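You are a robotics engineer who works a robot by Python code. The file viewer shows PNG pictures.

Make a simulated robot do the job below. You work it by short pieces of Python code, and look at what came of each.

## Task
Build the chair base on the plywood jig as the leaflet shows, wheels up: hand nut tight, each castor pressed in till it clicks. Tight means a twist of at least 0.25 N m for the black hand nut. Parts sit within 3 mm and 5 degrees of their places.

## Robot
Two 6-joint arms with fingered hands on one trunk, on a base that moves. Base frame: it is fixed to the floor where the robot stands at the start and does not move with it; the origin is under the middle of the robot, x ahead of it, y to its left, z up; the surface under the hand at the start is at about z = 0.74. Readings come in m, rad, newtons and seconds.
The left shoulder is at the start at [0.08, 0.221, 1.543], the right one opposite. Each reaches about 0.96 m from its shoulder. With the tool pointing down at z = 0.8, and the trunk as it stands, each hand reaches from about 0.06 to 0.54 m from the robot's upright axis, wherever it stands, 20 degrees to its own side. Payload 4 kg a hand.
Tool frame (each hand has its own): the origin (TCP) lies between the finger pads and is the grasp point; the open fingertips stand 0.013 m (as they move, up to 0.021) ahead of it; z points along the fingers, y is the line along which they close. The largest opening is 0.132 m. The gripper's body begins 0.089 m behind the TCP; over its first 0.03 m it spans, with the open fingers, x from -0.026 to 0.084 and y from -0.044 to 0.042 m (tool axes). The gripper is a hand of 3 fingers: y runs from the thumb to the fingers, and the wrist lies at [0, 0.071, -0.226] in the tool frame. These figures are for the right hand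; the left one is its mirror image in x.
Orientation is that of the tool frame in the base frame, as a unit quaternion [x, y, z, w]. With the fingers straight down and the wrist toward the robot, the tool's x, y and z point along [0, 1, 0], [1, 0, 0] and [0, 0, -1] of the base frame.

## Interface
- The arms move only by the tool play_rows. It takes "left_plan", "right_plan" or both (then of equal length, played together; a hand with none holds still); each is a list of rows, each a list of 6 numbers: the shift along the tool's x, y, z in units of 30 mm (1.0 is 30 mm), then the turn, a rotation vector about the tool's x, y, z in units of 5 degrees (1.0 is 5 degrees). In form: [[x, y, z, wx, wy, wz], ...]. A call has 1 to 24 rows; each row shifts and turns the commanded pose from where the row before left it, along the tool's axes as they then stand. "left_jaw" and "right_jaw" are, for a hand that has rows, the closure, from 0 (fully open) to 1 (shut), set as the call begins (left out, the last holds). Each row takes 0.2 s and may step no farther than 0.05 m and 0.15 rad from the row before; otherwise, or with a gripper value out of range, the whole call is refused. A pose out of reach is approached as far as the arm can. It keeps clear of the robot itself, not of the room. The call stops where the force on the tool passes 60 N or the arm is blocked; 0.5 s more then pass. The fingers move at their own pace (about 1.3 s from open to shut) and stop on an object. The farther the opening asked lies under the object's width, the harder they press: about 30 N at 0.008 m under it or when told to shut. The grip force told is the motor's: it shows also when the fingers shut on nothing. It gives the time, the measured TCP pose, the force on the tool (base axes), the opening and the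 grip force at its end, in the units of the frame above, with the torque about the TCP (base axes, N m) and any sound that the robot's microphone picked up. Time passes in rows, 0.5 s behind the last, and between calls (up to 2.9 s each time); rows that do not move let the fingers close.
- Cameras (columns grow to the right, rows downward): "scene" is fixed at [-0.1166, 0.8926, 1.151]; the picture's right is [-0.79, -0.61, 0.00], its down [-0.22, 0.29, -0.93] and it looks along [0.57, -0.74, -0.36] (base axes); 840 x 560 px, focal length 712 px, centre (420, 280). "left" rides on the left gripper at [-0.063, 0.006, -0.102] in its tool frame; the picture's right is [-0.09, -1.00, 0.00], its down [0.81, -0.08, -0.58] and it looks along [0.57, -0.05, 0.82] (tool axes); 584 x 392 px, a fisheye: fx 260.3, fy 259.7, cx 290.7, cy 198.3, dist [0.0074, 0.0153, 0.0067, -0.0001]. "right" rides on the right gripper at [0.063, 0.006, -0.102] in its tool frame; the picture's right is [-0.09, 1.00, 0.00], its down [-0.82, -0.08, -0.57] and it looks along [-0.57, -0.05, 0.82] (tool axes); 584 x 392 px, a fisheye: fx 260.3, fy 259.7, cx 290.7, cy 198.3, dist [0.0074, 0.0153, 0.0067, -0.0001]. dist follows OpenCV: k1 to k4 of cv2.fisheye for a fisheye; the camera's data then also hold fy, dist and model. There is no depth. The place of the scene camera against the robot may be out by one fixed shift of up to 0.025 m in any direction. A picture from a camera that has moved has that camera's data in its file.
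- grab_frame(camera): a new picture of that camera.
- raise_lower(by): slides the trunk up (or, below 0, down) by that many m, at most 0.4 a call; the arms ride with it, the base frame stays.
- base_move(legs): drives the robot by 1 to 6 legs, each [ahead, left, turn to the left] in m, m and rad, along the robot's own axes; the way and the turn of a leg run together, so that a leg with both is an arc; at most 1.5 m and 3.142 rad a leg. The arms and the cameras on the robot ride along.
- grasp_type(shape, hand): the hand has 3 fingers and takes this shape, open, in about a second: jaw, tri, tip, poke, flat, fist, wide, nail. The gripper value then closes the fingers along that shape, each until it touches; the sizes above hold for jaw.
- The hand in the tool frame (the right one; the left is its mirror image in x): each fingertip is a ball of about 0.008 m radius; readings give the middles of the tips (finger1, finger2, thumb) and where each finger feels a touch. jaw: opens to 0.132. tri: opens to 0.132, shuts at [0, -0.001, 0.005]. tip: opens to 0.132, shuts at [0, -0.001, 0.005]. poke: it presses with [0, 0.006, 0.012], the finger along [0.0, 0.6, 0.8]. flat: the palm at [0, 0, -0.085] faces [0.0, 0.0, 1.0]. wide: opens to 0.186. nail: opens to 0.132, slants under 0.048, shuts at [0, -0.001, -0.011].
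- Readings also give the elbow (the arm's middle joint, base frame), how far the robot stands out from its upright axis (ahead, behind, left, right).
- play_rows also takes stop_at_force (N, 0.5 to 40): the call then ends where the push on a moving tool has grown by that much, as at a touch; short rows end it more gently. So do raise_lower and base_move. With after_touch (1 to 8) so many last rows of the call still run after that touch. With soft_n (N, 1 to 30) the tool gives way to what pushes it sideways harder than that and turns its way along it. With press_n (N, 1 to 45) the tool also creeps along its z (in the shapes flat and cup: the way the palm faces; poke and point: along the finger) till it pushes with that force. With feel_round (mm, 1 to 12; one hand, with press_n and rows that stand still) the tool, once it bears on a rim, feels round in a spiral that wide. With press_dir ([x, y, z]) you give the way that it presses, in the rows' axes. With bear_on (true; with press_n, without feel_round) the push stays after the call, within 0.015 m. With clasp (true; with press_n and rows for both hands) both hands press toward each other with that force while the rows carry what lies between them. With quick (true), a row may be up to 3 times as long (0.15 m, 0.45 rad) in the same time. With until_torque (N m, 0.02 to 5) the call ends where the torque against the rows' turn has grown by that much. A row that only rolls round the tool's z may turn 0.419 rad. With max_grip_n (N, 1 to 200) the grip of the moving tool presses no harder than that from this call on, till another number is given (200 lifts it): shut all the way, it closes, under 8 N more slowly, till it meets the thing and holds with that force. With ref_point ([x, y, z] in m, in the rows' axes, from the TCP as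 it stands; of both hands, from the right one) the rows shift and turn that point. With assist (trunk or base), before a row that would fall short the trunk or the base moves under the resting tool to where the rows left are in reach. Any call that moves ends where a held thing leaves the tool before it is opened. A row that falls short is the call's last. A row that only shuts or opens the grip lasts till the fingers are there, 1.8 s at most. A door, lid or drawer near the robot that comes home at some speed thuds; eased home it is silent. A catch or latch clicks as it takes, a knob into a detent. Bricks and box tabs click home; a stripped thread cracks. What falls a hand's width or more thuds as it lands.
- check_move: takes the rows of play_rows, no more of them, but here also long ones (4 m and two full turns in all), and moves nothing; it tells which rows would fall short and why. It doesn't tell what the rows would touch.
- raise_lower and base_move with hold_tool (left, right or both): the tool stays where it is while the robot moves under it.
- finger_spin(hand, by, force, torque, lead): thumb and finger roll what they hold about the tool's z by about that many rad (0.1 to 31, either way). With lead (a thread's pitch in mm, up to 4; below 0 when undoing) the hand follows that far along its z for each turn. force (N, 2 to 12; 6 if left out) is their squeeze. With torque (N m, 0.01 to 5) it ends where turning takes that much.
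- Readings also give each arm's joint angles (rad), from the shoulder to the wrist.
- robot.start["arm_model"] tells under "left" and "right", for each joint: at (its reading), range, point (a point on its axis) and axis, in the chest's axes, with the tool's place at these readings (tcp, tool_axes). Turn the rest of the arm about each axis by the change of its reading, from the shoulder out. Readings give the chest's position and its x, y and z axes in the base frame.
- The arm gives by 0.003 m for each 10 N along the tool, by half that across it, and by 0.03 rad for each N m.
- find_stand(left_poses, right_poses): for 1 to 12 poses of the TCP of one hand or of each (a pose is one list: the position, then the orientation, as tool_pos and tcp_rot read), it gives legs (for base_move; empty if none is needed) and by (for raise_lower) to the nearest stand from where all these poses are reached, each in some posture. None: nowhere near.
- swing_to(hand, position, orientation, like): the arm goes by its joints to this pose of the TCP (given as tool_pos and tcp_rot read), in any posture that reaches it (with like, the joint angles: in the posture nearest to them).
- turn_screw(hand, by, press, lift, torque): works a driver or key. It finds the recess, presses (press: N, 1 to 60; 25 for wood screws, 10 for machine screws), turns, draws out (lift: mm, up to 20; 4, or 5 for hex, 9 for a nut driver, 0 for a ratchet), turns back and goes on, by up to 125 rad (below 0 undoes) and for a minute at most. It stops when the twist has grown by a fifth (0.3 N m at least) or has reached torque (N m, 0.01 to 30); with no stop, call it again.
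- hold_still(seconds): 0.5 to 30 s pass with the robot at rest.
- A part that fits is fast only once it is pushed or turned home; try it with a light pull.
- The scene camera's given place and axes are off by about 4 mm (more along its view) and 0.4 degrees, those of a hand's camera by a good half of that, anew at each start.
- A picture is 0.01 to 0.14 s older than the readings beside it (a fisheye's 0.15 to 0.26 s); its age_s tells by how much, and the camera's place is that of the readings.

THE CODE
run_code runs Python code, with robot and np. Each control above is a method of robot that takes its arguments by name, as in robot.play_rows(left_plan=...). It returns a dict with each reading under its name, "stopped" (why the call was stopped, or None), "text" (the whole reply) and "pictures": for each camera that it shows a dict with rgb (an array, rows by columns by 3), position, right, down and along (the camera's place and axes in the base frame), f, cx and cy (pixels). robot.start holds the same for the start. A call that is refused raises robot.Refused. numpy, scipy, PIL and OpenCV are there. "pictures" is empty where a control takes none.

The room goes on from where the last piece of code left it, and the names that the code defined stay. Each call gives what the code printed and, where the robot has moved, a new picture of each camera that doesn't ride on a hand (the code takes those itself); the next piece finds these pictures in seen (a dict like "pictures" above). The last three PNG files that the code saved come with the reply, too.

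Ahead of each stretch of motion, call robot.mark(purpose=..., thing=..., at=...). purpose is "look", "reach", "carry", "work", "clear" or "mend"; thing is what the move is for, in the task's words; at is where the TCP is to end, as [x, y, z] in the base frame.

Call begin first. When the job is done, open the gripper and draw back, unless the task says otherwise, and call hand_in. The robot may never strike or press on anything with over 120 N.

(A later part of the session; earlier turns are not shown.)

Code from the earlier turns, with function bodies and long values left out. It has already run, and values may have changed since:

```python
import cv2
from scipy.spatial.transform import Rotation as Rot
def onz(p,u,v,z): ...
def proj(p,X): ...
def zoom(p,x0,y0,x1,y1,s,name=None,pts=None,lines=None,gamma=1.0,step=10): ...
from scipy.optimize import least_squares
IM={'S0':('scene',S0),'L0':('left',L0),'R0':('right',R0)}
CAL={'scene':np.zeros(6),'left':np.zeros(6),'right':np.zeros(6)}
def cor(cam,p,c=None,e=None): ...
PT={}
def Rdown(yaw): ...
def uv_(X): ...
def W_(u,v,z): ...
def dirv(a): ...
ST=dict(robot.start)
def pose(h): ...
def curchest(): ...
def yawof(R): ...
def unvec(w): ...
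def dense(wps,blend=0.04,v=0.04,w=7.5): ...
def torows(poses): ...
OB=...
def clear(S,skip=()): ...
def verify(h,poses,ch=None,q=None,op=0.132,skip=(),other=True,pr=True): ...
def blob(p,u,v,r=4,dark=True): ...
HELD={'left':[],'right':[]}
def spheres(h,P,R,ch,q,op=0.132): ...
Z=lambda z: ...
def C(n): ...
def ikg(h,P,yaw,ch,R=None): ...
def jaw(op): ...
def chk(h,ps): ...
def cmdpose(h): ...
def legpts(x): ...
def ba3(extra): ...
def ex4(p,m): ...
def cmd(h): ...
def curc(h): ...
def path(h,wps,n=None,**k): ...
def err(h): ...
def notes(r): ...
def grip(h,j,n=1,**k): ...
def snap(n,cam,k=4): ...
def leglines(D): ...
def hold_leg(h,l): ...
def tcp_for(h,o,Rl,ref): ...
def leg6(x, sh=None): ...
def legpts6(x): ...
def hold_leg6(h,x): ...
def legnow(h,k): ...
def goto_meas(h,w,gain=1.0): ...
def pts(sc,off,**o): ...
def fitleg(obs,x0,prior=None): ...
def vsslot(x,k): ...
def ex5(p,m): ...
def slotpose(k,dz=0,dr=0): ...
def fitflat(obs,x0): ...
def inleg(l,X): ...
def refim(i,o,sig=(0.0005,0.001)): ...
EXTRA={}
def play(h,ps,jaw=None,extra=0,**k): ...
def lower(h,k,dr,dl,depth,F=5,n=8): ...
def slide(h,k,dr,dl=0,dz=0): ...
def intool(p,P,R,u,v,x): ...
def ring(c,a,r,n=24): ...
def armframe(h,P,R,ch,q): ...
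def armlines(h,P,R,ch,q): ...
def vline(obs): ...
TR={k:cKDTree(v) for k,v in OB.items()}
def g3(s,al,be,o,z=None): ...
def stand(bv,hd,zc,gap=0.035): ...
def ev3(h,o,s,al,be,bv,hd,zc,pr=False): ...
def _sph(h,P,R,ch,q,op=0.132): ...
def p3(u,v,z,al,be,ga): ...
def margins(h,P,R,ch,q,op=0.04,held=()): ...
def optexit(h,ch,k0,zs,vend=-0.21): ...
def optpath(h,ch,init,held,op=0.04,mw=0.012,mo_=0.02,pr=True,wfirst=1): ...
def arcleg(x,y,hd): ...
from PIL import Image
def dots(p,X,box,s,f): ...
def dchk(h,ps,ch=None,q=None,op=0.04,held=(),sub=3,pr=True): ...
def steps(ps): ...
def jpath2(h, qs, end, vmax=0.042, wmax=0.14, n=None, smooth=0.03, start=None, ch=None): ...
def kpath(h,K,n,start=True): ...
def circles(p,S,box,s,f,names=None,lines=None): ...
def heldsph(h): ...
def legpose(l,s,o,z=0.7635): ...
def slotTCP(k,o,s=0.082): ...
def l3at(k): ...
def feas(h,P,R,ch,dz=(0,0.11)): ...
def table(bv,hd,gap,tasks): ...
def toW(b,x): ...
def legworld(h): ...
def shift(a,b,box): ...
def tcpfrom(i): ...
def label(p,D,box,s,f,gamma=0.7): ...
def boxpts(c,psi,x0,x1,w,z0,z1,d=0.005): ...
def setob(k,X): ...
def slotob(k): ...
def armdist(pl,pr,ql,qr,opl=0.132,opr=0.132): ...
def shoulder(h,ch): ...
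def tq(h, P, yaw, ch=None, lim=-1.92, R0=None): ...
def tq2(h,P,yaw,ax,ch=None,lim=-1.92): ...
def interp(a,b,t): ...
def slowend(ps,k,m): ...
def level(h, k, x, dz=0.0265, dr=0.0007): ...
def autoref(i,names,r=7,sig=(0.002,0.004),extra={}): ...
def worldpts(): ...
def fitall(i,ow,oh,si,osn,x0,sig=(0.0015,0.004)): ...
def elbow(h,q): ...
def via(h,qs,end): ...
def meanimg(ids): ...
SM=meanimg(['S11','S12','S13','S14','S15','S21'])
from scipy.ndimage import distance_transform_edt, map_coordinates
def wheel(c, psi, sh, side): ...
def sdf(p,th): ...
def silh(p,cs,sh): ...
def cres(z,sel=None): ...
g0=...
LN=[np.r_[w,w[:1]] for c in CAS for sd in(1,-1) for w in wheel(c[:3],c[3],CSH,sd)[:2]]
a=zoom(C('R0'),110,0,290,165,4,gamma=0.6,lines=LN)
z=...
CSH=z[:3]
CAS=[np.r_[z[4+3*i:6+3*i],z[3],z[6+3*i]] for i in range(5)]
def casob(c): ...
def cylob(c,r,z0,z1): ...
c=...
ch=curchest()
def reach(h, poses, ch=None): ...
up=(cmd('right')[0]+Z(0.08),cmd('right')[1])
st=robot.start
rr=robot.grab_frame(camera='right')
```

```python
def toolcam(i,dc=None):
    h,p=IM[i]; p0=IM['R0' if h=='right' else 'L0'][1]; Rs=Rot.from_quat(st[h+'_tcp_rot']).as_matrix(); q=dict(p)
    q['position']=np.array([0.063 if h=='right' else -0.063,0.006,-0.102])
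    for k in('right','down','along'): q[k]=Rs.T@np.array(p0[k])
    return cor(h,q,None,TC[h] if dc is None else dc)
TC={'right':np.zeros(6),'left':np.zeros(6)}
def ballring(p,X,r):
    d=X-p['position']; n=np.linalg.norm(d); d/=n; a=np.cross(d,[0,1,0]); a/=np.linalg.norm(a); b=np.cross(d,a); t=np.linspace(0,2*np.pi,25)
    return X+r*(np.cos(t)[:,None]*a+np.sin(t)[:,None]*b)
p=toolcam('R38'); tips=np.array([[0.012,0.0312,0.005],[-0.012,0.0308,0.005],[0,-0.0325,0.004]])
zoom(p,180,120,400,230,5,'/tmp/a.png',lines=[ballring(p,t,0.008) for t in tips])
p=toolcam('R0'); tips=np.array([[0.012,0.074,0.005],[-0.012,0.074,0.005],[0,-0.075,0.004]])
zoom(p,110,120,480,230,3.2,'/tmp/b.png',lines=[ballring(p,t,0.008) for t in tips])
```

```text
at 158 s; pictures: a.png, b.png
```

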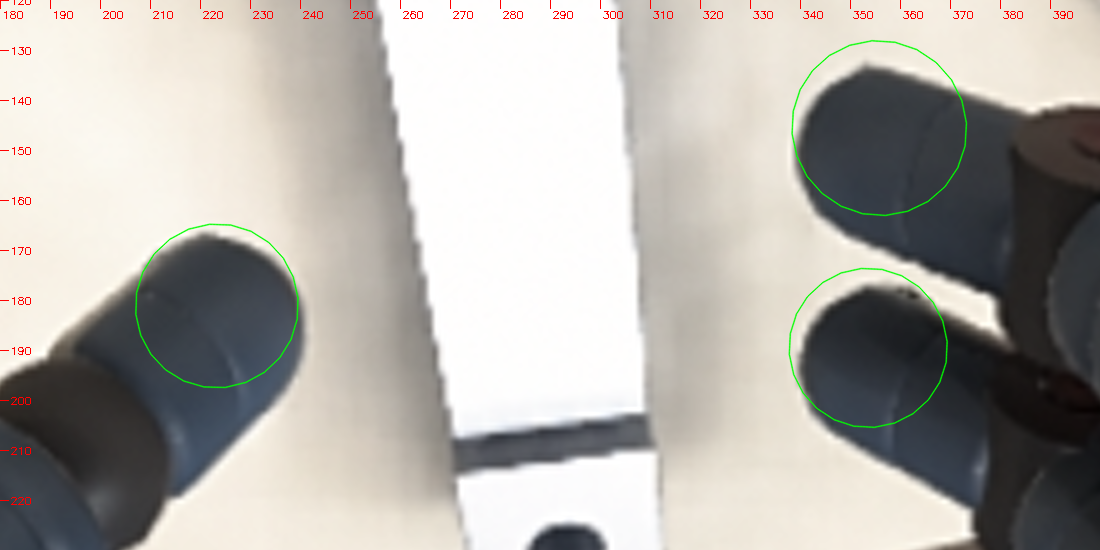

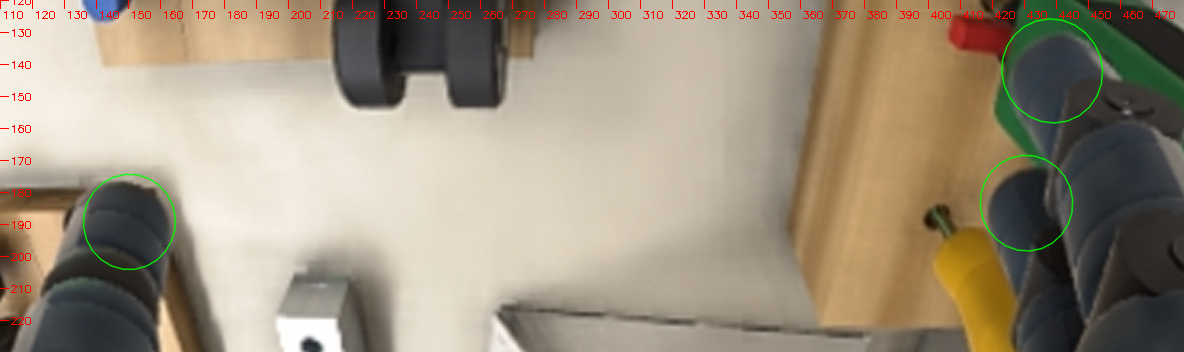

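```python
TC['right']=np.array([0,-0.0015,0,0,0,0.])
def pinpose(k,yaw=-97,dz=0): return np.r_[PT['pin%d'%k][:2]-0.0027*dirv(yaw)[:2],0.7938+dz],Rdown(yaw)
c0=curc('right'); Pp,Rp=pinpose(1)
w1=c0.copy(); w1[2]+=0.065; w2=np.r_[Pp[:2]+[-0.01,0.02],0.855,-97,0,0]; w3=np.r_[Pp+Z(0.042),-97,0,0]
ps=path('right',[w1,w2,w3],blend=0.05); ps=[ps[0]]+ps; steps(ps); q_,em,mm,wo=verify('right',ps,op=0.046,skip=('leg3',))
assert chk('right',ps) and wo[0]>0.006
robot.mark(purpose='clear',thing='leg',at=[float(x) for x in w1[:3].round(3)])
r=grip('right',jaw(0.046))
robot.mark(purpose='reach',thing='blue pin',at=[float(x) for x in Pp.round(3)])
r=play('right',ps[1:],extra=1)
snap('R43','right'); snap('S30','scene')
zoom(C('R43'),0,0,584,392,2,'/tmp/c.png',pts=[PT['pin%d'%k] for k in range(1,6)],gamma=0.8)
zoom(C('S30'),230,250,530,450,4,'/tmp/a.png',gamma=0.7,pts=[EXTRA[a+str(k)] for a in 'PS' for k in range(5)])
```

```text
max step 0.039 m 0.098 rad
right 11 rows; ikerr 0.0000 margin (0.45, 4, 11) dq 0.19 clear (0.016, 'cas1', 'ftip', 11) other arm 0.327 qend [ 0.29 -0.39  2.    0.7  -1.56  1.65]
every row is in reach
right P [0.3293 0.296  0.7867] yaw -61.01 tilt [-4.86 -3.63] F [0.6, 0.3, -0.4] T [-0.01, -0.01, 0.01] w 0.0461 g 0.0 q [-0.9  -0.26  1.78  0.5  -1.18  2.08]
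  tips [[0.0114, 0.03, 0.0045], [-0.0119, 0.0318, 0.0051], [0.0006, -0.0317, 0.0037]] touch None
right P [0.4684 0.0553 0.8357] yaw -97.11 tilt [0. 0.] F [-0.2, 1.3, -0.1] T [0.0, 0.02, 0.02] w 0.0463 g 0.0 q [ 0.3  -0.41  2.01  0.7  -1.56  1.63]
  meas-cmd mm [-0.5 -0.8 -0.1] deg [-0.11  0.    0.  ]
  joint err mrad [ 3.7 -1.5  0.7  0.1 -0.5 -1.8] last moves [ 339.   68. -102.   44. -107. -172.]
at 162 s; pictures: scene, c.png, a.png
```

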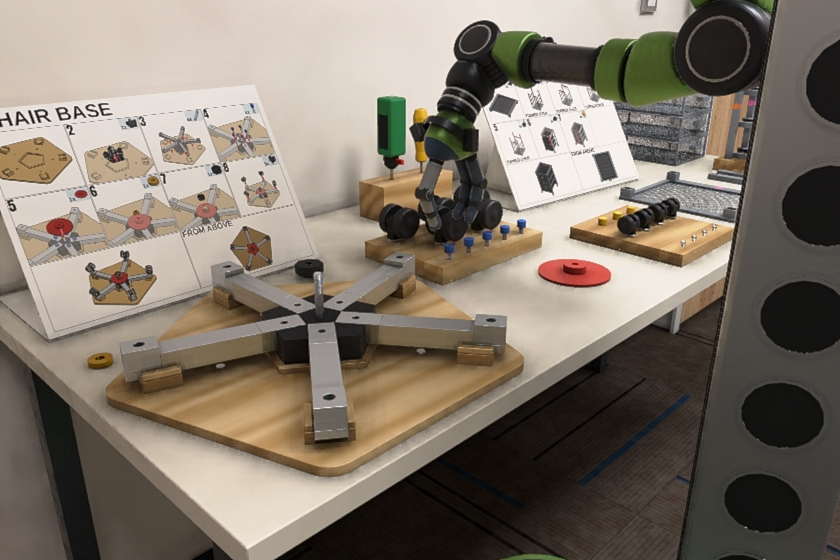

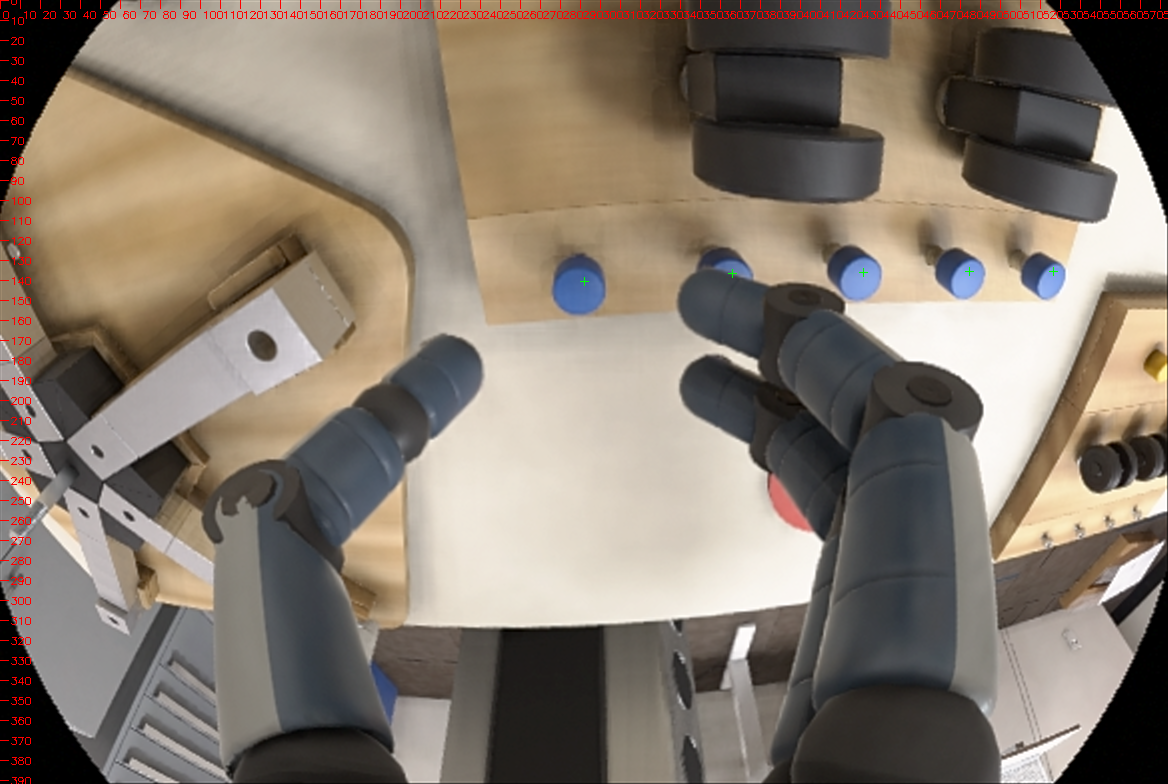

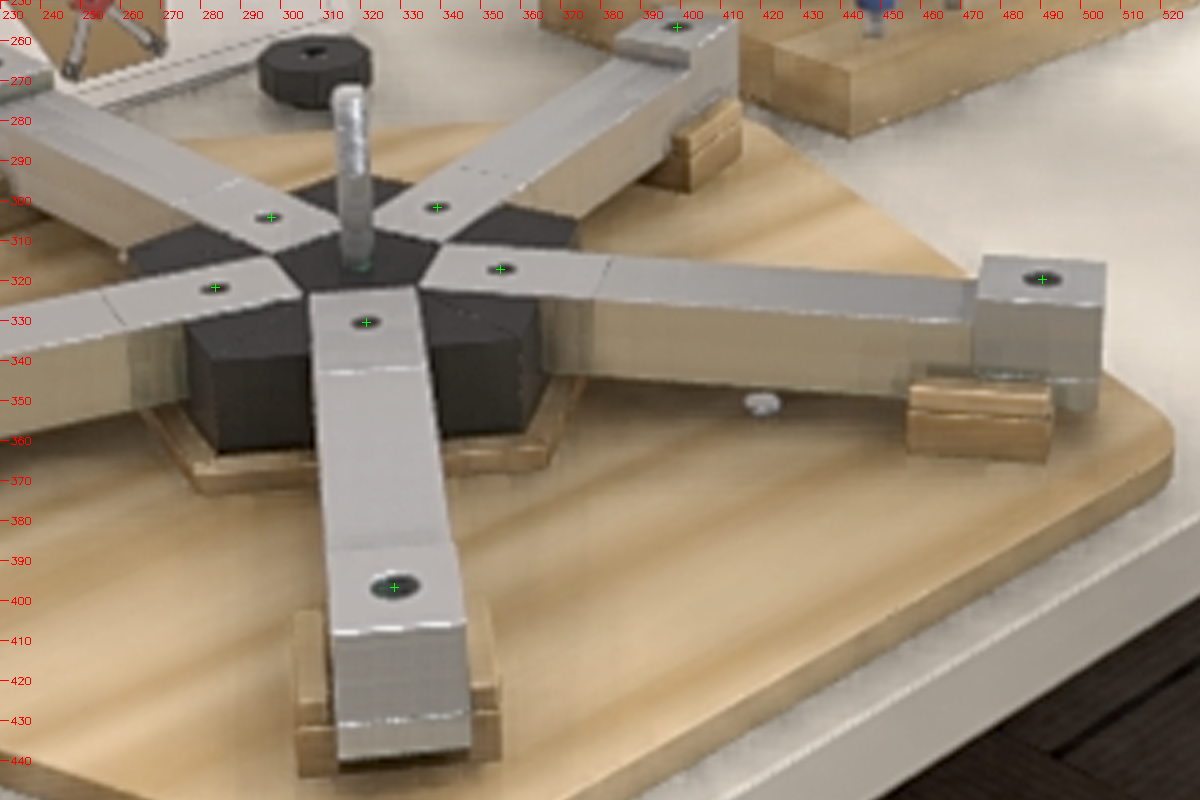

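```python
def bluefield(p,S=4):
    g=cv2.resize(p['rgb'].astype(np.float32),None,fx=S,fy=S,interpolation=cv2.INTER_CUBIC); return (g[...,2]-g[...,0])/(g[...,2]+g[...,0]+20)
def samp(F,uv,S=4): return map_coordinates(F,[(uv[...,1]+.5)*S-.5,(uv[...,0]+.5)*S-.5],order=1,mode='nearest')
def cylpts(top,ax,r,h,n=40):
    a=np.cross(ax,[0.3,1,0.1]); a/=np.linalg.norm(a); b=np.cross(ax,a); t=np.linspace(0,2*np.pi,n,endpoint=False); ring=np.cos(t)[:,None]*a+np.sin(t)[:,None]*b
    return np.r_[top+(r-0.0006)*ring,top+r*ring+0.0006*ax,top+r*ring+h*ax]
def edges(p,F,uv,rng=4,thr=0.15,nd=36):
    # outline points of a convex thing: strongest fall of the field along the hull's normals
    t=np.linspace(0,2*np.pi,nd,endpoint=False); N=np.c_[np.cos(t),np.sin(t)]; E=uv[(uv@N.T).argmax(0)]; s=np.arange(-rng,rng+.01,0.1); out=[]
    for e,n in zip(E,N):
        v=samp(F,e+s[:,None]*n); g=v[:-10]-v[10:]; i=g.argmax()
        if g[i]>thr*0.4 and v[max(i-10,0)]-v[min(i+20,len(v)-1)]>thr and 0<i<len(g)-1: out.append((n,(e+(s[i]+0.5)*n)@n))
    return out
def hullres(uv,ed): 
    N=np.array([e[0] for e in ed]); return (uv@N.T).max(0)-np.array([e[1] for e in ed])
VI={'R0':C('R0'),'R1':C('R1'),'R3':C('R3'),'R20':C('R20'),'SM':SM,'R43':C('R43')}; BF={k:bluefield(p) for k,p in VI.items()}
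zz=np.r_[0.008,0.012,0.7937,np.concatenate([PT['pin%d'%k][:2] for k in range(1,6)]),np.zeros(2*len(VI))]
def puv(zz,k,j,p): return proj(p,cylpts(np.r_[zz[3+2*k:5+2*k],zz[2]],Z(-1),zz[0],zz[1]))+zz[13+2*j:15+2*j]
for rng in(6,3,2):
    ED=[]
    for j,(n,p) in enumerate(VI.items()):
        for k in range(5):
            uv=puv(zz,k,j,p)
            if uv.min()>3 and uv[:,0].max()<p['rgb'].shape[1]-3 and not(n=='R43' and k==1):
                ed=edges(p,BF[n],uv,rng=rng if n!='SM' else 2,thr=0.12)
                if len(ed)>10: ED.append((j,p,k,ed))
    s=least_squares(lambda zz:np.r_[np.concatenate([hullres(puv(zz,k,j,p),ed)/0.4 for j,p,k,ed in ED]),zz[13:]/np.repeat([0.5,0.5,0.5,0.5,0.15,0.5],2)],zz,x_scale=[.001]*13+[1]*2*len(VI),loss='soft_l1'); zz=s.x
    print(len(ED),np.sqrt(np.mean(s.fun**2)).round(2),zz[:3],zz[13:].round(1))
for k in range(5): print(uv_(np.r_[zz[3+2*k:5+2*k],0]).round(4),((zz[3+2*k:5+2*k]-PT['pin%d'%(k+1)][:2])*1000).round(1))
```

```text
22 1.72 [0.0069 0.0101 0.7957] [ 0.6  0.9 -0.  -0.5 -0.2 -0.8 -1.4  0.1  0.2  0.8 -0.5  2.3]
21 1.29 [0.0071 0.0097 0.7969] [ 0.1  0.1  0.5 -0.2 -0.3  0.1 -1.   0.9  0.6  1.7 -2.7  3.3]
21 1.15 [0.0071 0.0098 0.797 ] [ 0.2  0.1  0.6 -0.3 -0.3  0.  -0.9  0.9  0.6  1.7 -2.6  3.3]
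[0.4589 0.1077 0.    ] [-0.2 -0. ]
[0.4581 0.0635 0.    ] [0.3 0.4]
[0.4575 0.0187 0.    ] [1.1 0. ]
[ 0.4569 -0.0261  0.    ] [0.6 0.1]
[ 0.4562 -0.0706  0.    ] [-0.1  0.5]
at 162 s; pictures: none, as the robot has not moved
```

```python
PR,PH,PZ=0.007,0.010,0.7943
for k in range(5): PT['pin%d'%(k+1)]=np.r_[zz[3+2*k:5+2*k],PZ]
def fitpin(p,top,ax,free_z=False,name=None):
    F=bluefield(p); x=np.array(top,float)
    for rng in(8,4,2):
        ed=edges(p,F,proj(p,cylpts(x,ax,PR,PH)),rng=rng,thr=0.12)
        n=3 if free_z else 2; s=least_squares(lambda d:hullres(proj(p,cylpts(x+np.r_[d,np.zeros(3-n)],ax,PR,PH)),ed),np.zeros(n),x_scale=0.001,loss='cauchy',f_scale=0.5); x=x+np.r_[s.x,np.zeros(3-n)]
    print('  pin',x.round(4),len(ed),'rms %.2f'%np.sqrt(np.mean(s.fun**2)))
    if name:
        c=proj(p,x[None])[0]; P_=cylpts(x,ax,PR,PH); zoom(p,int(c[0])-50,int(c[1])-60,int(c[0])+50,int(c[1])+40,7,name,lines=[P_[40:80],P_[80:]],gamma=0.7)
    return x
pt=toolcam('R43'); zc_=cmd('right')[0][2]
a=fitpin(pt,[0,0.0027,zc_-PZ],Z(1),name='/tmp/a.png'); b=fitpin(pt,a,Z(1),free_z=True)
Pc,Rc_=cmd('right'); print(Pc+Rc_@a,PT['pin1'])
for k in(3,4,5):
    g=Rc_.T@(PT['pin%d'%k]-Pc); a_=fitpin(pt,g,Z(1)); print(k,((Pc+Rc_@a_-PT['pin%d'%k])*1000).round(1))
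```

```text
pin [-0.0006  0.      0.0415] 24 rms 0.63
  pin [0.0042 0.0001 0.0314] 36 rms 0.29
[0.4682 0.0562 0.7943] [0.4684 0.0534 0.7943]
  pin [-0.0017  0.0908  0.0415] 33 rms 0.72
3 [-0.5  1.   0. ]
  pin [-0.0022  0.136   0.0415] 34 rms 0.69
4 [-0.7  0.6  0. ]
  pin [-0.0027  0.1814  0.0415] 36 rms 0.59
5 [-0.8 -0.2  0. ]
at 162 s; pictures: a.png
```

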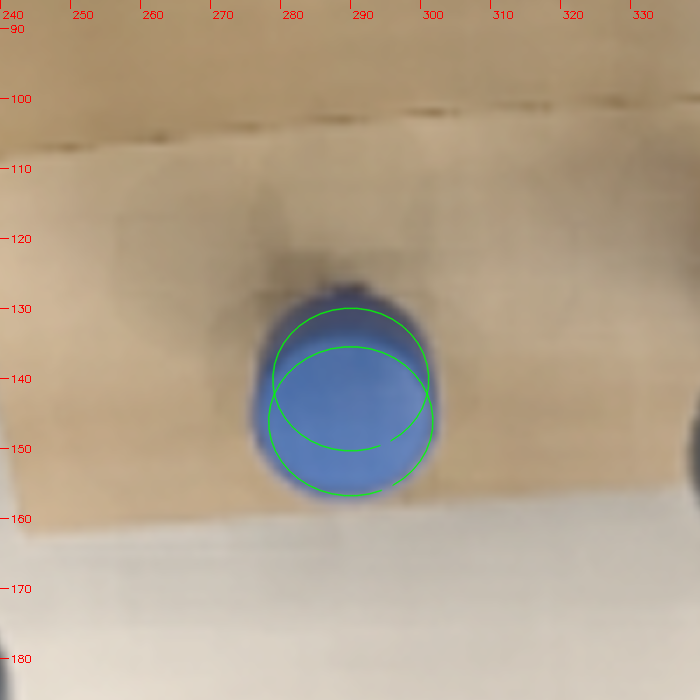

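```python
PR,PH=0.0079,0.0115
def fitpin(p,top,ax,free_z=False,name=None):
    F=bluefield(p); x=np.array(top,float)
    for rng in(8,4,2.5):
        ed=edges(p,F,proj(p,cylpts(x,ax,PR,PH)),rng=rng,thr=0.12)
        n=3 if free_z else 2; s=least_squares(lambda d:np.r_[hullres(proj(p,cylpts(x+np.r_[d[1:],np.zeros(3-n)],ax,PR,PH)),ed)-d[0],d[0]*(5 if free_z else 0.5)],np.zeros(n+1),x_scale=[1]+[0.001]*n,loss='cauchy',f_scale=0.5); x=x+np.r_[s.x[1:],np.zeros(3-n)]
    print('  pin',x.round(4),len(ed),'bias %.2f rms %.2f'%(s.x[0],np.sqrt(np.mean(s.fun**2))))
    if name:
        c=proj(p,x[None])[0]; P_=cylpts(x,ax,PR,PH); zoom(p,int(c[0])-70,int(c[1])-80,int(c[0])+70,int(c[1])+50,6,name,lines=[P_[40:80],P_[80:]],gamma=0.7)
    return x
TC['right']=np.array([-0.0003,-0.0015,0,0,0,0.]); pt=toolcam('R43')
a=fitpin(pt,[0,0.0027,zc_-PZ],Z(1)); b=fitpin(pt,a,Z(1),free_z=True)
Pg=Pc+Rc_@np.r_[a[0],a[1]-0.0026,0]; Pg[2]=0.7935; print(Pg,pinpose(1)[0])
ps=[cmd('right')]+[(np.r_[Pc[:2]+(Pg-Pc)[:2]*min(1,t*2.5),Pc[2]+(Pg-Pc)[2]*t],Rc_) for t in(0.15,0.42,0.72,0.92,1)]
r=play('right',ps,jaw=jaw(0.023),extra=1)
snap('R44','right'); snap('S31','scene'); pt=toolcam('R44')
a=fitpin(pt,[0,0.0027,0.0],Z(1),name='/tmp/a.png'); b=fitpin(pt,a,Z(1),free_z=True)
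zoom(C('S31'),410,200,490,270,10,'/tmp/b.png',gamma=0.6,pts=np.array(ST['right_fingertips'])@pose('right')[1].T+pose('right')[0])
```

```text
pin [-0.0003 -0.0007  0.0415] 36 bias 0.73 rms 0.27
  pin [-0.0036 -0.001   0.0492] 36 bias 0.00 rms 0.27
[0.4689 0.0594 0.7935] [0.4687 0.0561 0.7938]
right P [0.4683 0.0591 0.7939] yaw -97.22 tilt [0. 0.] F [0.6, 0.5, -0.5] T [-0.03, -0.01, 0.01] w 0.023 g 0.1 q [ 0.28 -0.39  1.88  0.7  -1.46  1.57]
  meas-cmd mm [-0.6 -0.3  0.4] deg [-0.22  0.    0.  ]
  joint err mrad [ 1.5 -2.6  3.  -0.   1.3  2.1] last moves [  0.  10. -79.   4.  53. -45.]
  pin [0.0002 0.0036 0.    ] 36 bias 0.86 rms 0.62
  pin [-0.0028  0.0034  0.0052] 36 bias 0.00 rms 0.45
at 163 s; pictures: scene, a.png, b.png
```

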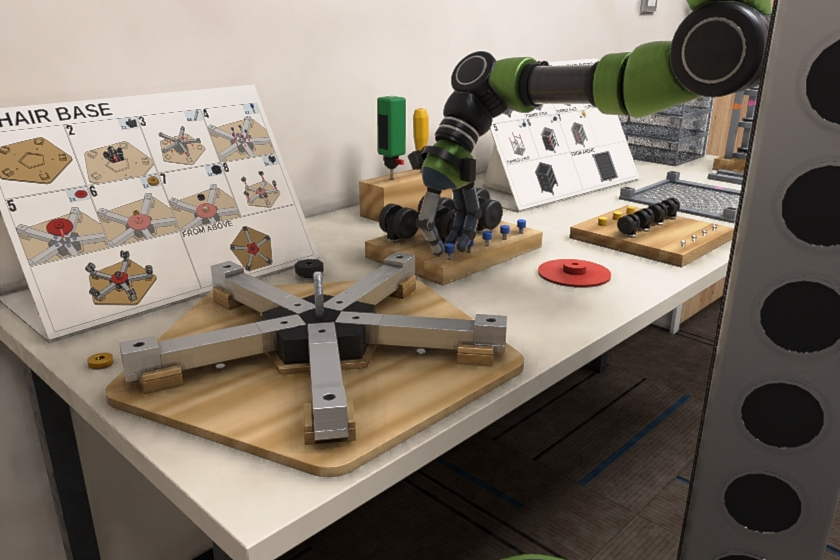

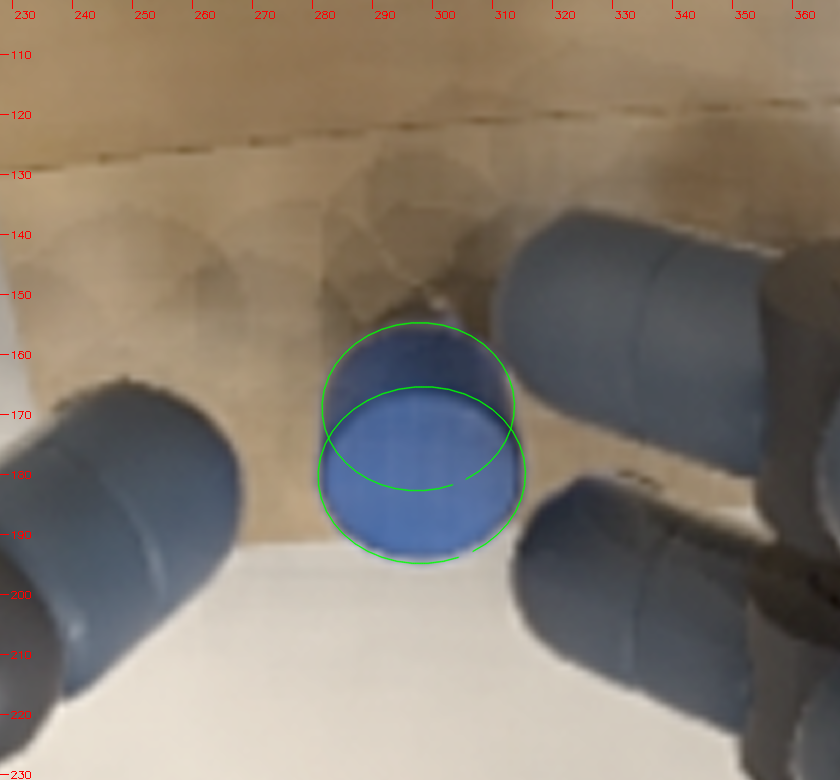

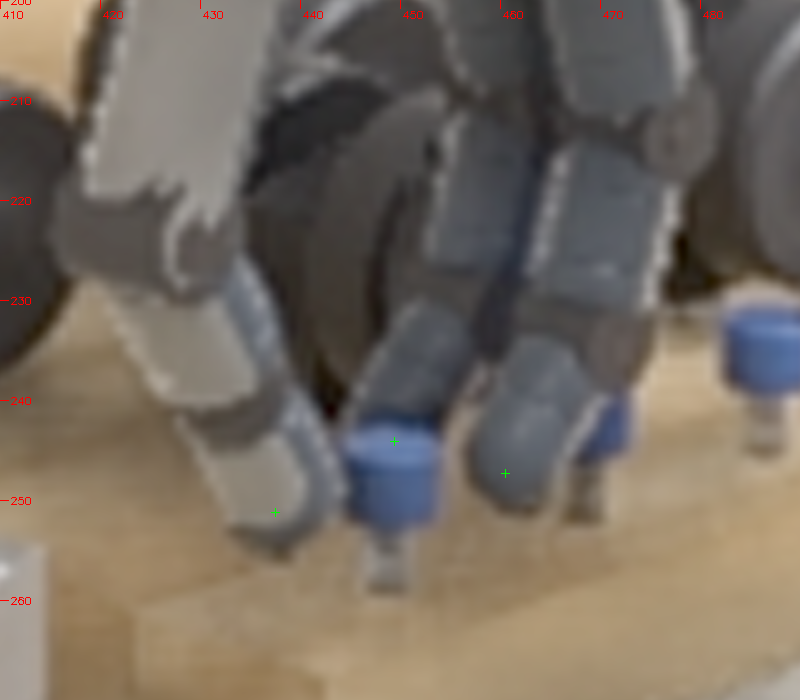

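```python
PR=0.0076
r=grip('right',1.0,max_grip_n=10)
snap('R45','right'); pt=toolcam('R45')
a=fitpin(pt,[0,0.0027,0.001],Z(1),name='/tmp/a.png')
print(r['right_gripper_width'])
```

```text
right P [0.468  0.0589 0.7936] yaw -97.22 tilt [0.01 0.11] F [-0.2, 0.2, 0.4] T [0.04, -0.02, -0.02] w 0.007 g 10.0 q [ 0.28 -0.39  1.88  0.7  -1.46  1.57]
  tips [[0.0122, 0.0101, 0.005], [-0.0117, 0.0115, 0.0055], [-0.0003, -0.0112, 0.0033]] touch [[0.0057, 0.0075, 0.0048], [-0.0067, 0.007, 0.0053], [0.0001, -0.005, 0.003]]
  pin [-0.0008  0.003   0.001 ] 23 bias -0.67 rms 0.59
0.007
at 165 s; pictures: scene, a.png
```

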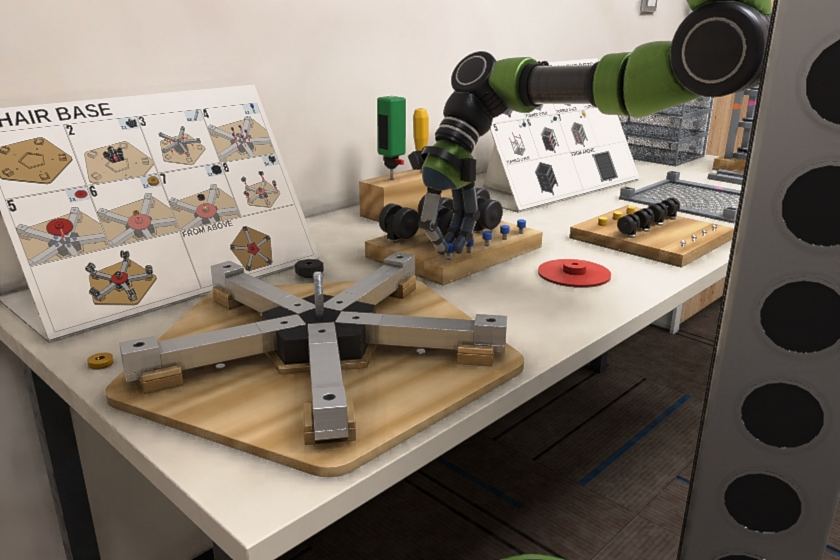

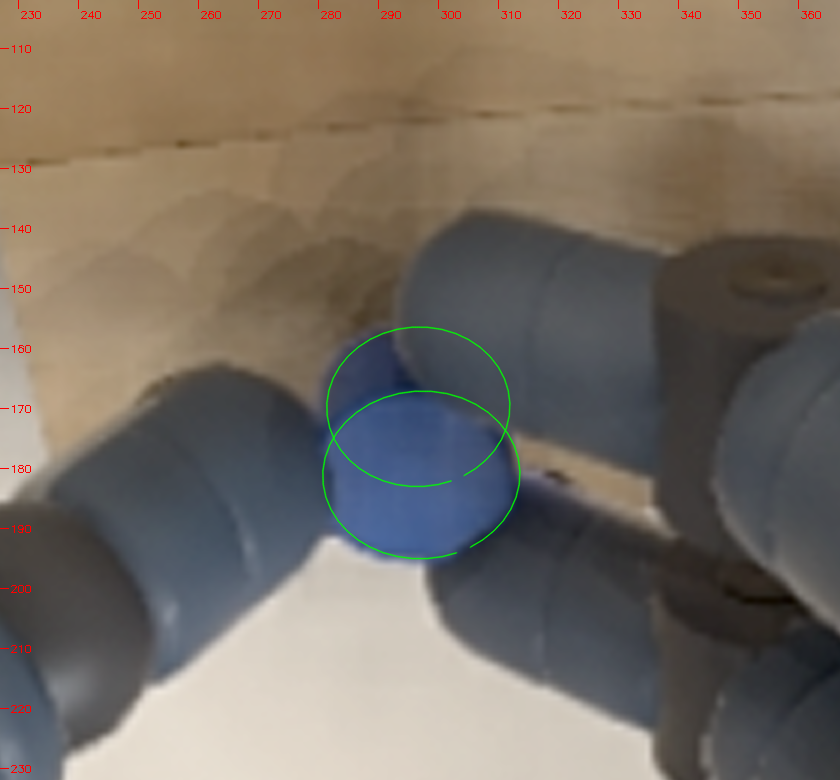

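```python
PG=np.array([-0.0003,0.0027,0.001])
def holepose(k,yaw,z): return np.r_[EXTRA['P%d'%k][:2]-(Rdown(yaw)@PG)[:2],z,yaw,0,0]
def pinheld(L=0.05): return [(PG+[0,0,z],0.004) for z in np.linspace(0.012,L-0.004,8)]
def liftpath(h,dz,wps,n0=3,**k):
    # straight up by dz first, then on through the waypoints without a stop
    c=curc(h); w0=c.copy(); w0[2]+=dz; up=[unvec(c+(w0-c)*t) for t in {2:(0.35,1),3:(0.18,0.53,1),4:(0.1,0.32,0.63,1)}[n0]]
    D_,s=dense([w0]+list(wps),k.get('blend',0.04),k.get('v',0.042),7.5); n=int(np.ceil(s[-1]+1.3)); sp=np.ones(n); sp[0]=0.7; sp[-1]=0.3; sp[-2]=0.7
    t=np.cumsum(sp)/sp.sum()*s[-1]; W=np.array([np.interp(t,s,D_[:,j]) for j in range(6)]).T
    return [cmd(h)]+up+[unvec(w) for w in W]
HELD['right']=pinheld(); ch=curchest()
wh=holepose(1,-55,0.858); c0=curc('right')
ps=liftpath('right',0.04,[np.r_[c0[:2]+[0,0.01],0.872,c0[3],0,0],np.r_[0.495,0.33,0.882,-65,0,0],np.r_[wh[:2]+[0.004,0.002],0.878,-55,0,0],wh]); steps(ps)
q_,em,mm,wo=verify('right',ps[3:],op=0.007,skip=('pin1',)); print(verify('right',ps[5:],op=0.007,skip=('pin1','block'),pr=False)[3])
assert chk('right',ps)
robot.mark(purpose='carry',thing='blue pin',at=[float(x) for x in holepose(1,-55,0.807)[:3].round(3)])
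r=play('right',ps,extra=1); print(r.get('right_touch'))
snap('R46','right'); snap('S32','scene')
zoom(C('R46'),200,60,380,240,5,'/tmp/a.png',gamma=0.8,pts=[EXTRA['P%d'%k] for k in range(5)])
zoom(C('S32'),235,240,345,340,9,'/tmp/b.png',gamma=0.7)
```

```text
max step 0.039 m 0.089 rad
right 11 rows; ikerr 0.0000 margin (0.43, 4, 1) dq 0.14 clear (0.012, 'block', 'held', 0) other arm 0.323 qend [-0.67  0.15  1.54  0.67 -1.48  1.87]
(0.012, 'leg1', 'held', 9)
every row is in reach
right P [0.4587 0.3989 0.8584] yaw -54.98 tilt [0.07 0.14] F [0.2, 0.2, 0.2] T [-0.01, 0.02, -0.02] w 0.0062 g 9.7 q [-0.67  0.14  1.56  0.67 -1.48  1.87]
  meas-cmd mm [0.8 0.8 0.4] deg [0.02 0.07 0.14]
  joint err mrad [ 1.7  3.5 -3.7  3.1 -1.3 -1.2] last moves [-141.   87. -173.    5.   62.  -60.]
[[0.0072, 0.0069, 0.0046], [-0.0062, 0.0085, 0.005], [-0.0006, -0.0055, 0.0043]]
at 169 s; pictures: scene, a.png, b.png
```

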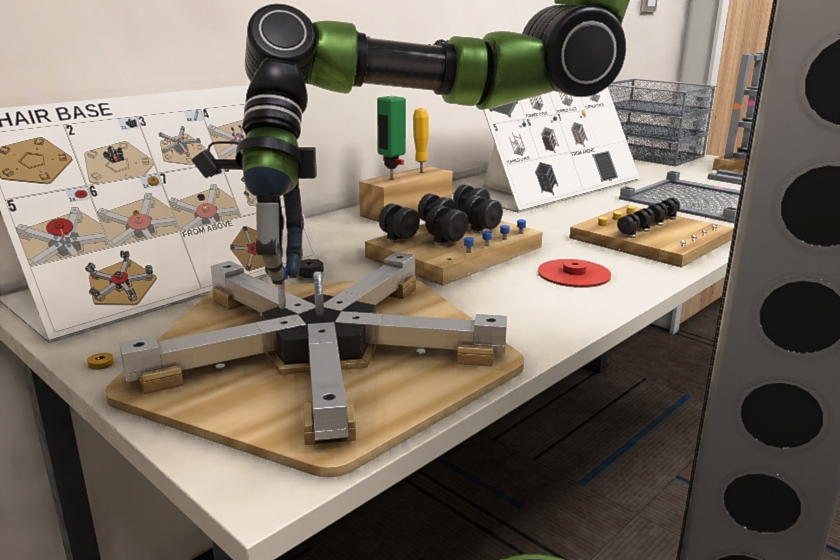

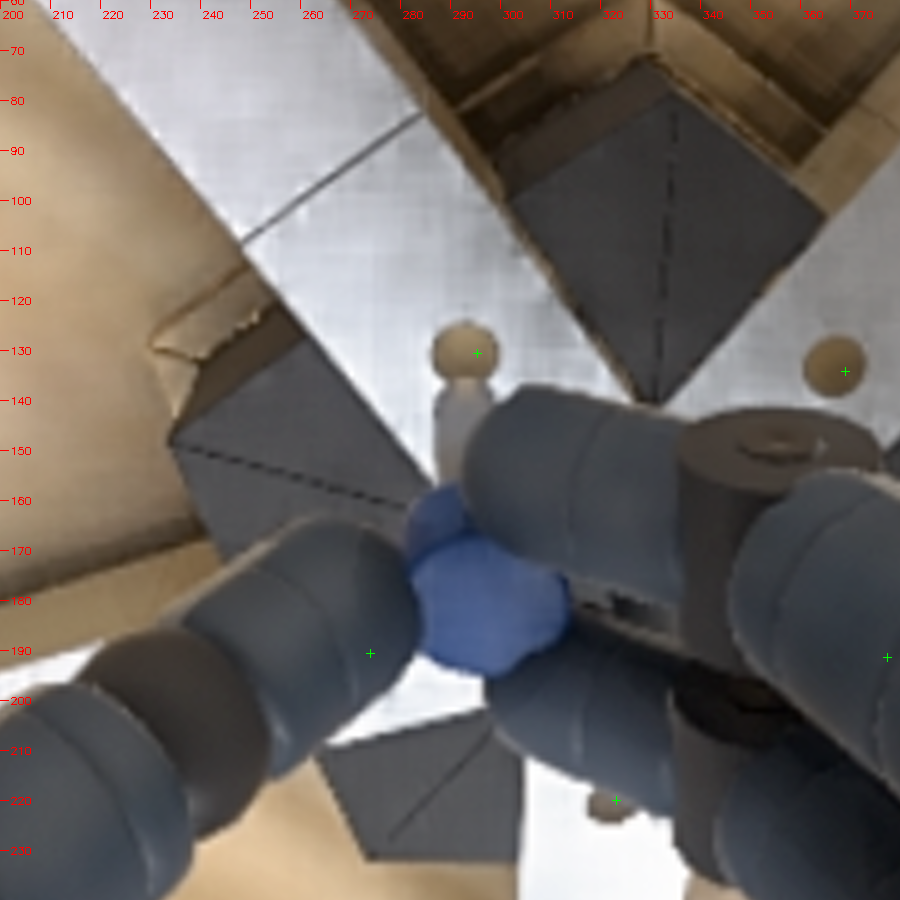

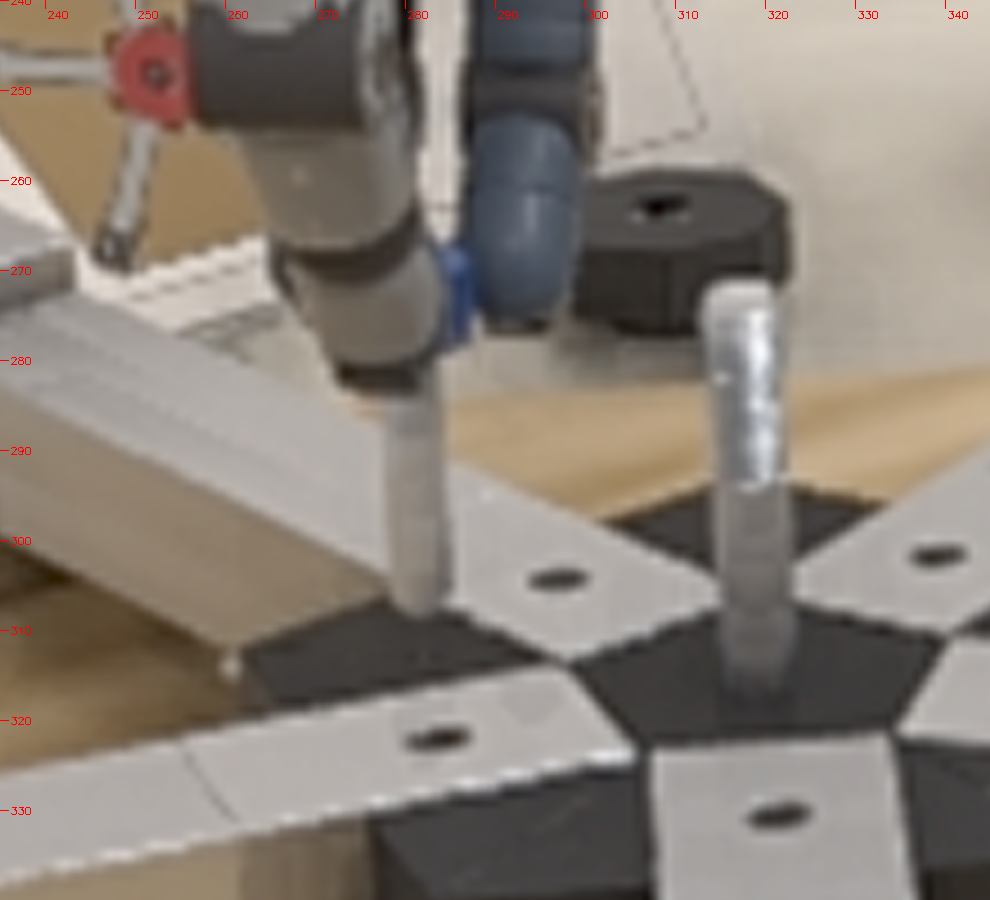

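```python
def axisfit(H,obs,L=0.03):
    # obs: (picture, hole pixel, [(pixel on the axis, its height over the hole)...]); gives offset at the lowest point and lean
    z0=min(z for _,_,o in obs for _,z in o)
    def f(x):
        r=[]
        for p,hp,o in obs:
            sh=np.array(hp)-proj(p,H[None])[0]; sg=0.25 if p.get('model')!='fisheye' else 0.35
            for uv,z in o:
                A=H+np.array([[x[0]+x[2]*(zz_-z0),x[1]+x[3]*(zz_-z0),zz_] for zz_ in(z-0.004,z+0.004)]); a,b=proj(p,A)+sh; t=(b-a)/np.linalg.norm(b-a); d=np.array(uv)-a; r.append((t[0]*d[1]-t[1]*d[0])/sg)
        return np.r_[r,x[2:]/0.02]
    s=least_squares(f,np.zeros(4),x_scale=[.001,.001,.02,.02]); cov=np.linalg.inv(s.jac.T@s.jac)
    print('  offset mm',(s.x[:2]*1000).round(2),'+-',(np.sqrt(np.diag(cov)[:2])*1000).round(2),'lean deg',np.degrees(s.x[2:]).round(1),'res',s.fun.round(1)); return s.x
p=C('R46'); s_=C('S32'); H=EXTRA['P1']
hs=blob(s_,283.6,322,5); hh=blob(p,293,130.3,9); print(hs,hh,proj(s_,H[None]))
zoom(p,275,115,315,165,18,'/tmp/a.png',gamma=1); zoom(s_,268,275,298,328,17,'/tmp/b.png',gamma=0.8)
x=axisfit(H,[(p,(293.0,130.4),[((292.7,144),0.026)]),(s_,hs,[((281.7,305),0.022),((280.9,286),0.045)])])
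```

```text
(np.float64(283.73), np.float64(322.13)) (np.float64(293.07), np.float64(132.76)) [[283.8392 321.7605]]
  offset mm [0.25 0.73] +- [0.27 0.2 ] lean deg [-0.6 -0.7] res [ 0.  -0.5  0.5 -0.6 -0.6]
at 169 s; pictures: a.png, b.png
```

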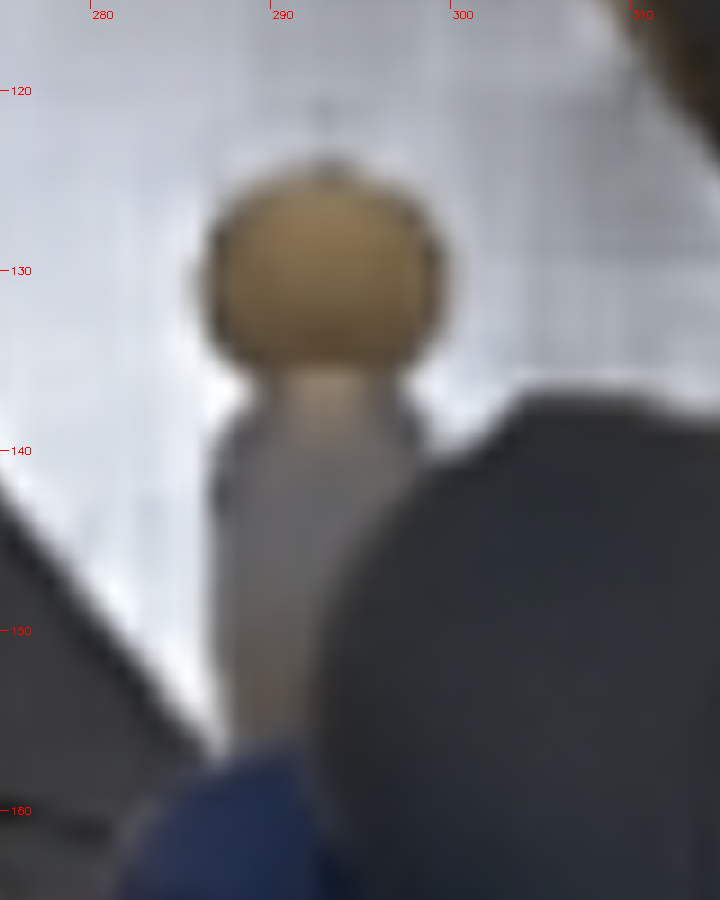

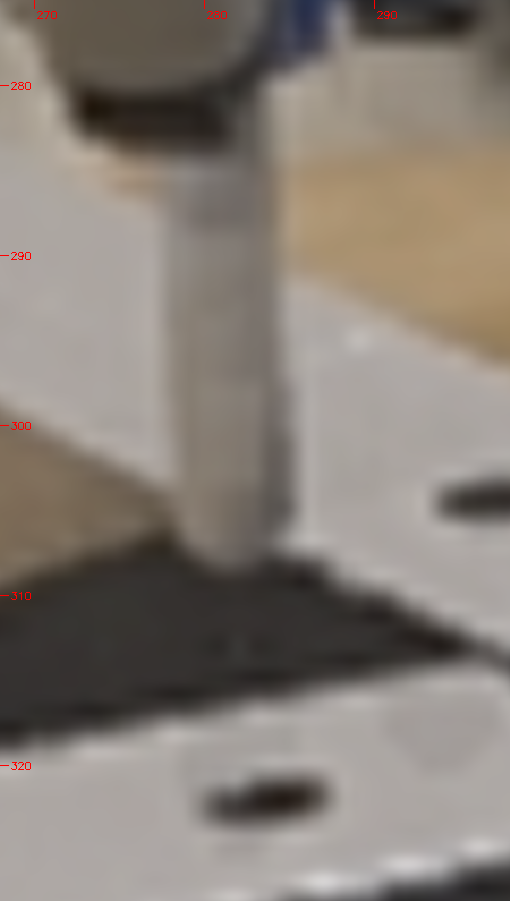

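```python
def insert(h,dxy,zend,F=5,n=8,**k):
    Pc,Rc_=cmd(h); P1_=Pc+np.r_[dxy,0]; d=Pc[2]-zend
    ps=[cmd(h),(P1_-Z(0.002),Rc_)]+[(P1_-Z(0.002+(d-0.002)*t),Rc_) for t in np.linspace(0,1,n+1)[1:]]
    r=play(h,ps,stop_at_force=F,**k); print('  touch',r.get(h+'_touch')); return r
robot.mark(purpose='work',thing='blue pin',at=[float(x) for x in holepose(1,-55,0.807)[:3].round(3)])
r=insert('right',-x[:2],0.8045,n=11)
print(r['text'][:200])
snap('R47','right'); snap('S33','scene')
zoom(C('R47'),200,90,380,270,5,'/tmp/a.png',gamma=0.8)
zoom(C('S33'),235,260,345,350,9,'/tmp/b.png',gamma=0.7)
```

```text
right P [0.4588 0.3973 0.8056] yaw -54.98 tilt [0.07 0.14] F [1.1, 0.4, 1.0] T [-0.01, -0.02, -0.04] w 0.0062 g 10.0 q [-0.67  0.14  1.4   0.68 -1.36  1.77]
  meas-cmd mm [ 1.1 -0.1  1.1] deg [0.02 0.07 0.14]
  joint err mrad [ 3.6  1.9  0.3  2.9 -4.7 -1.5] last moves [ -0.   5. -48.   6.  33. -27.]
  touch [[0.0069, 0.0076, 0.005], [-0.0072, 0.0078, 0.007], [0.0004, -0.0047, 0.0041]]
clock: 171.4
left_tool_pos: [0.419, 1.1881, 1.3437]
left_tcp_rot: [0.527, 0.719, 0.447, -0.077]
left_force: [0.7, 0.2, 0.1]
left_torque: [0.01, -0.01, -0.02]
left_gripper_width: 0.1317
left_grip_force
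at 171 s; pictures: scene, a.png, b.png
```

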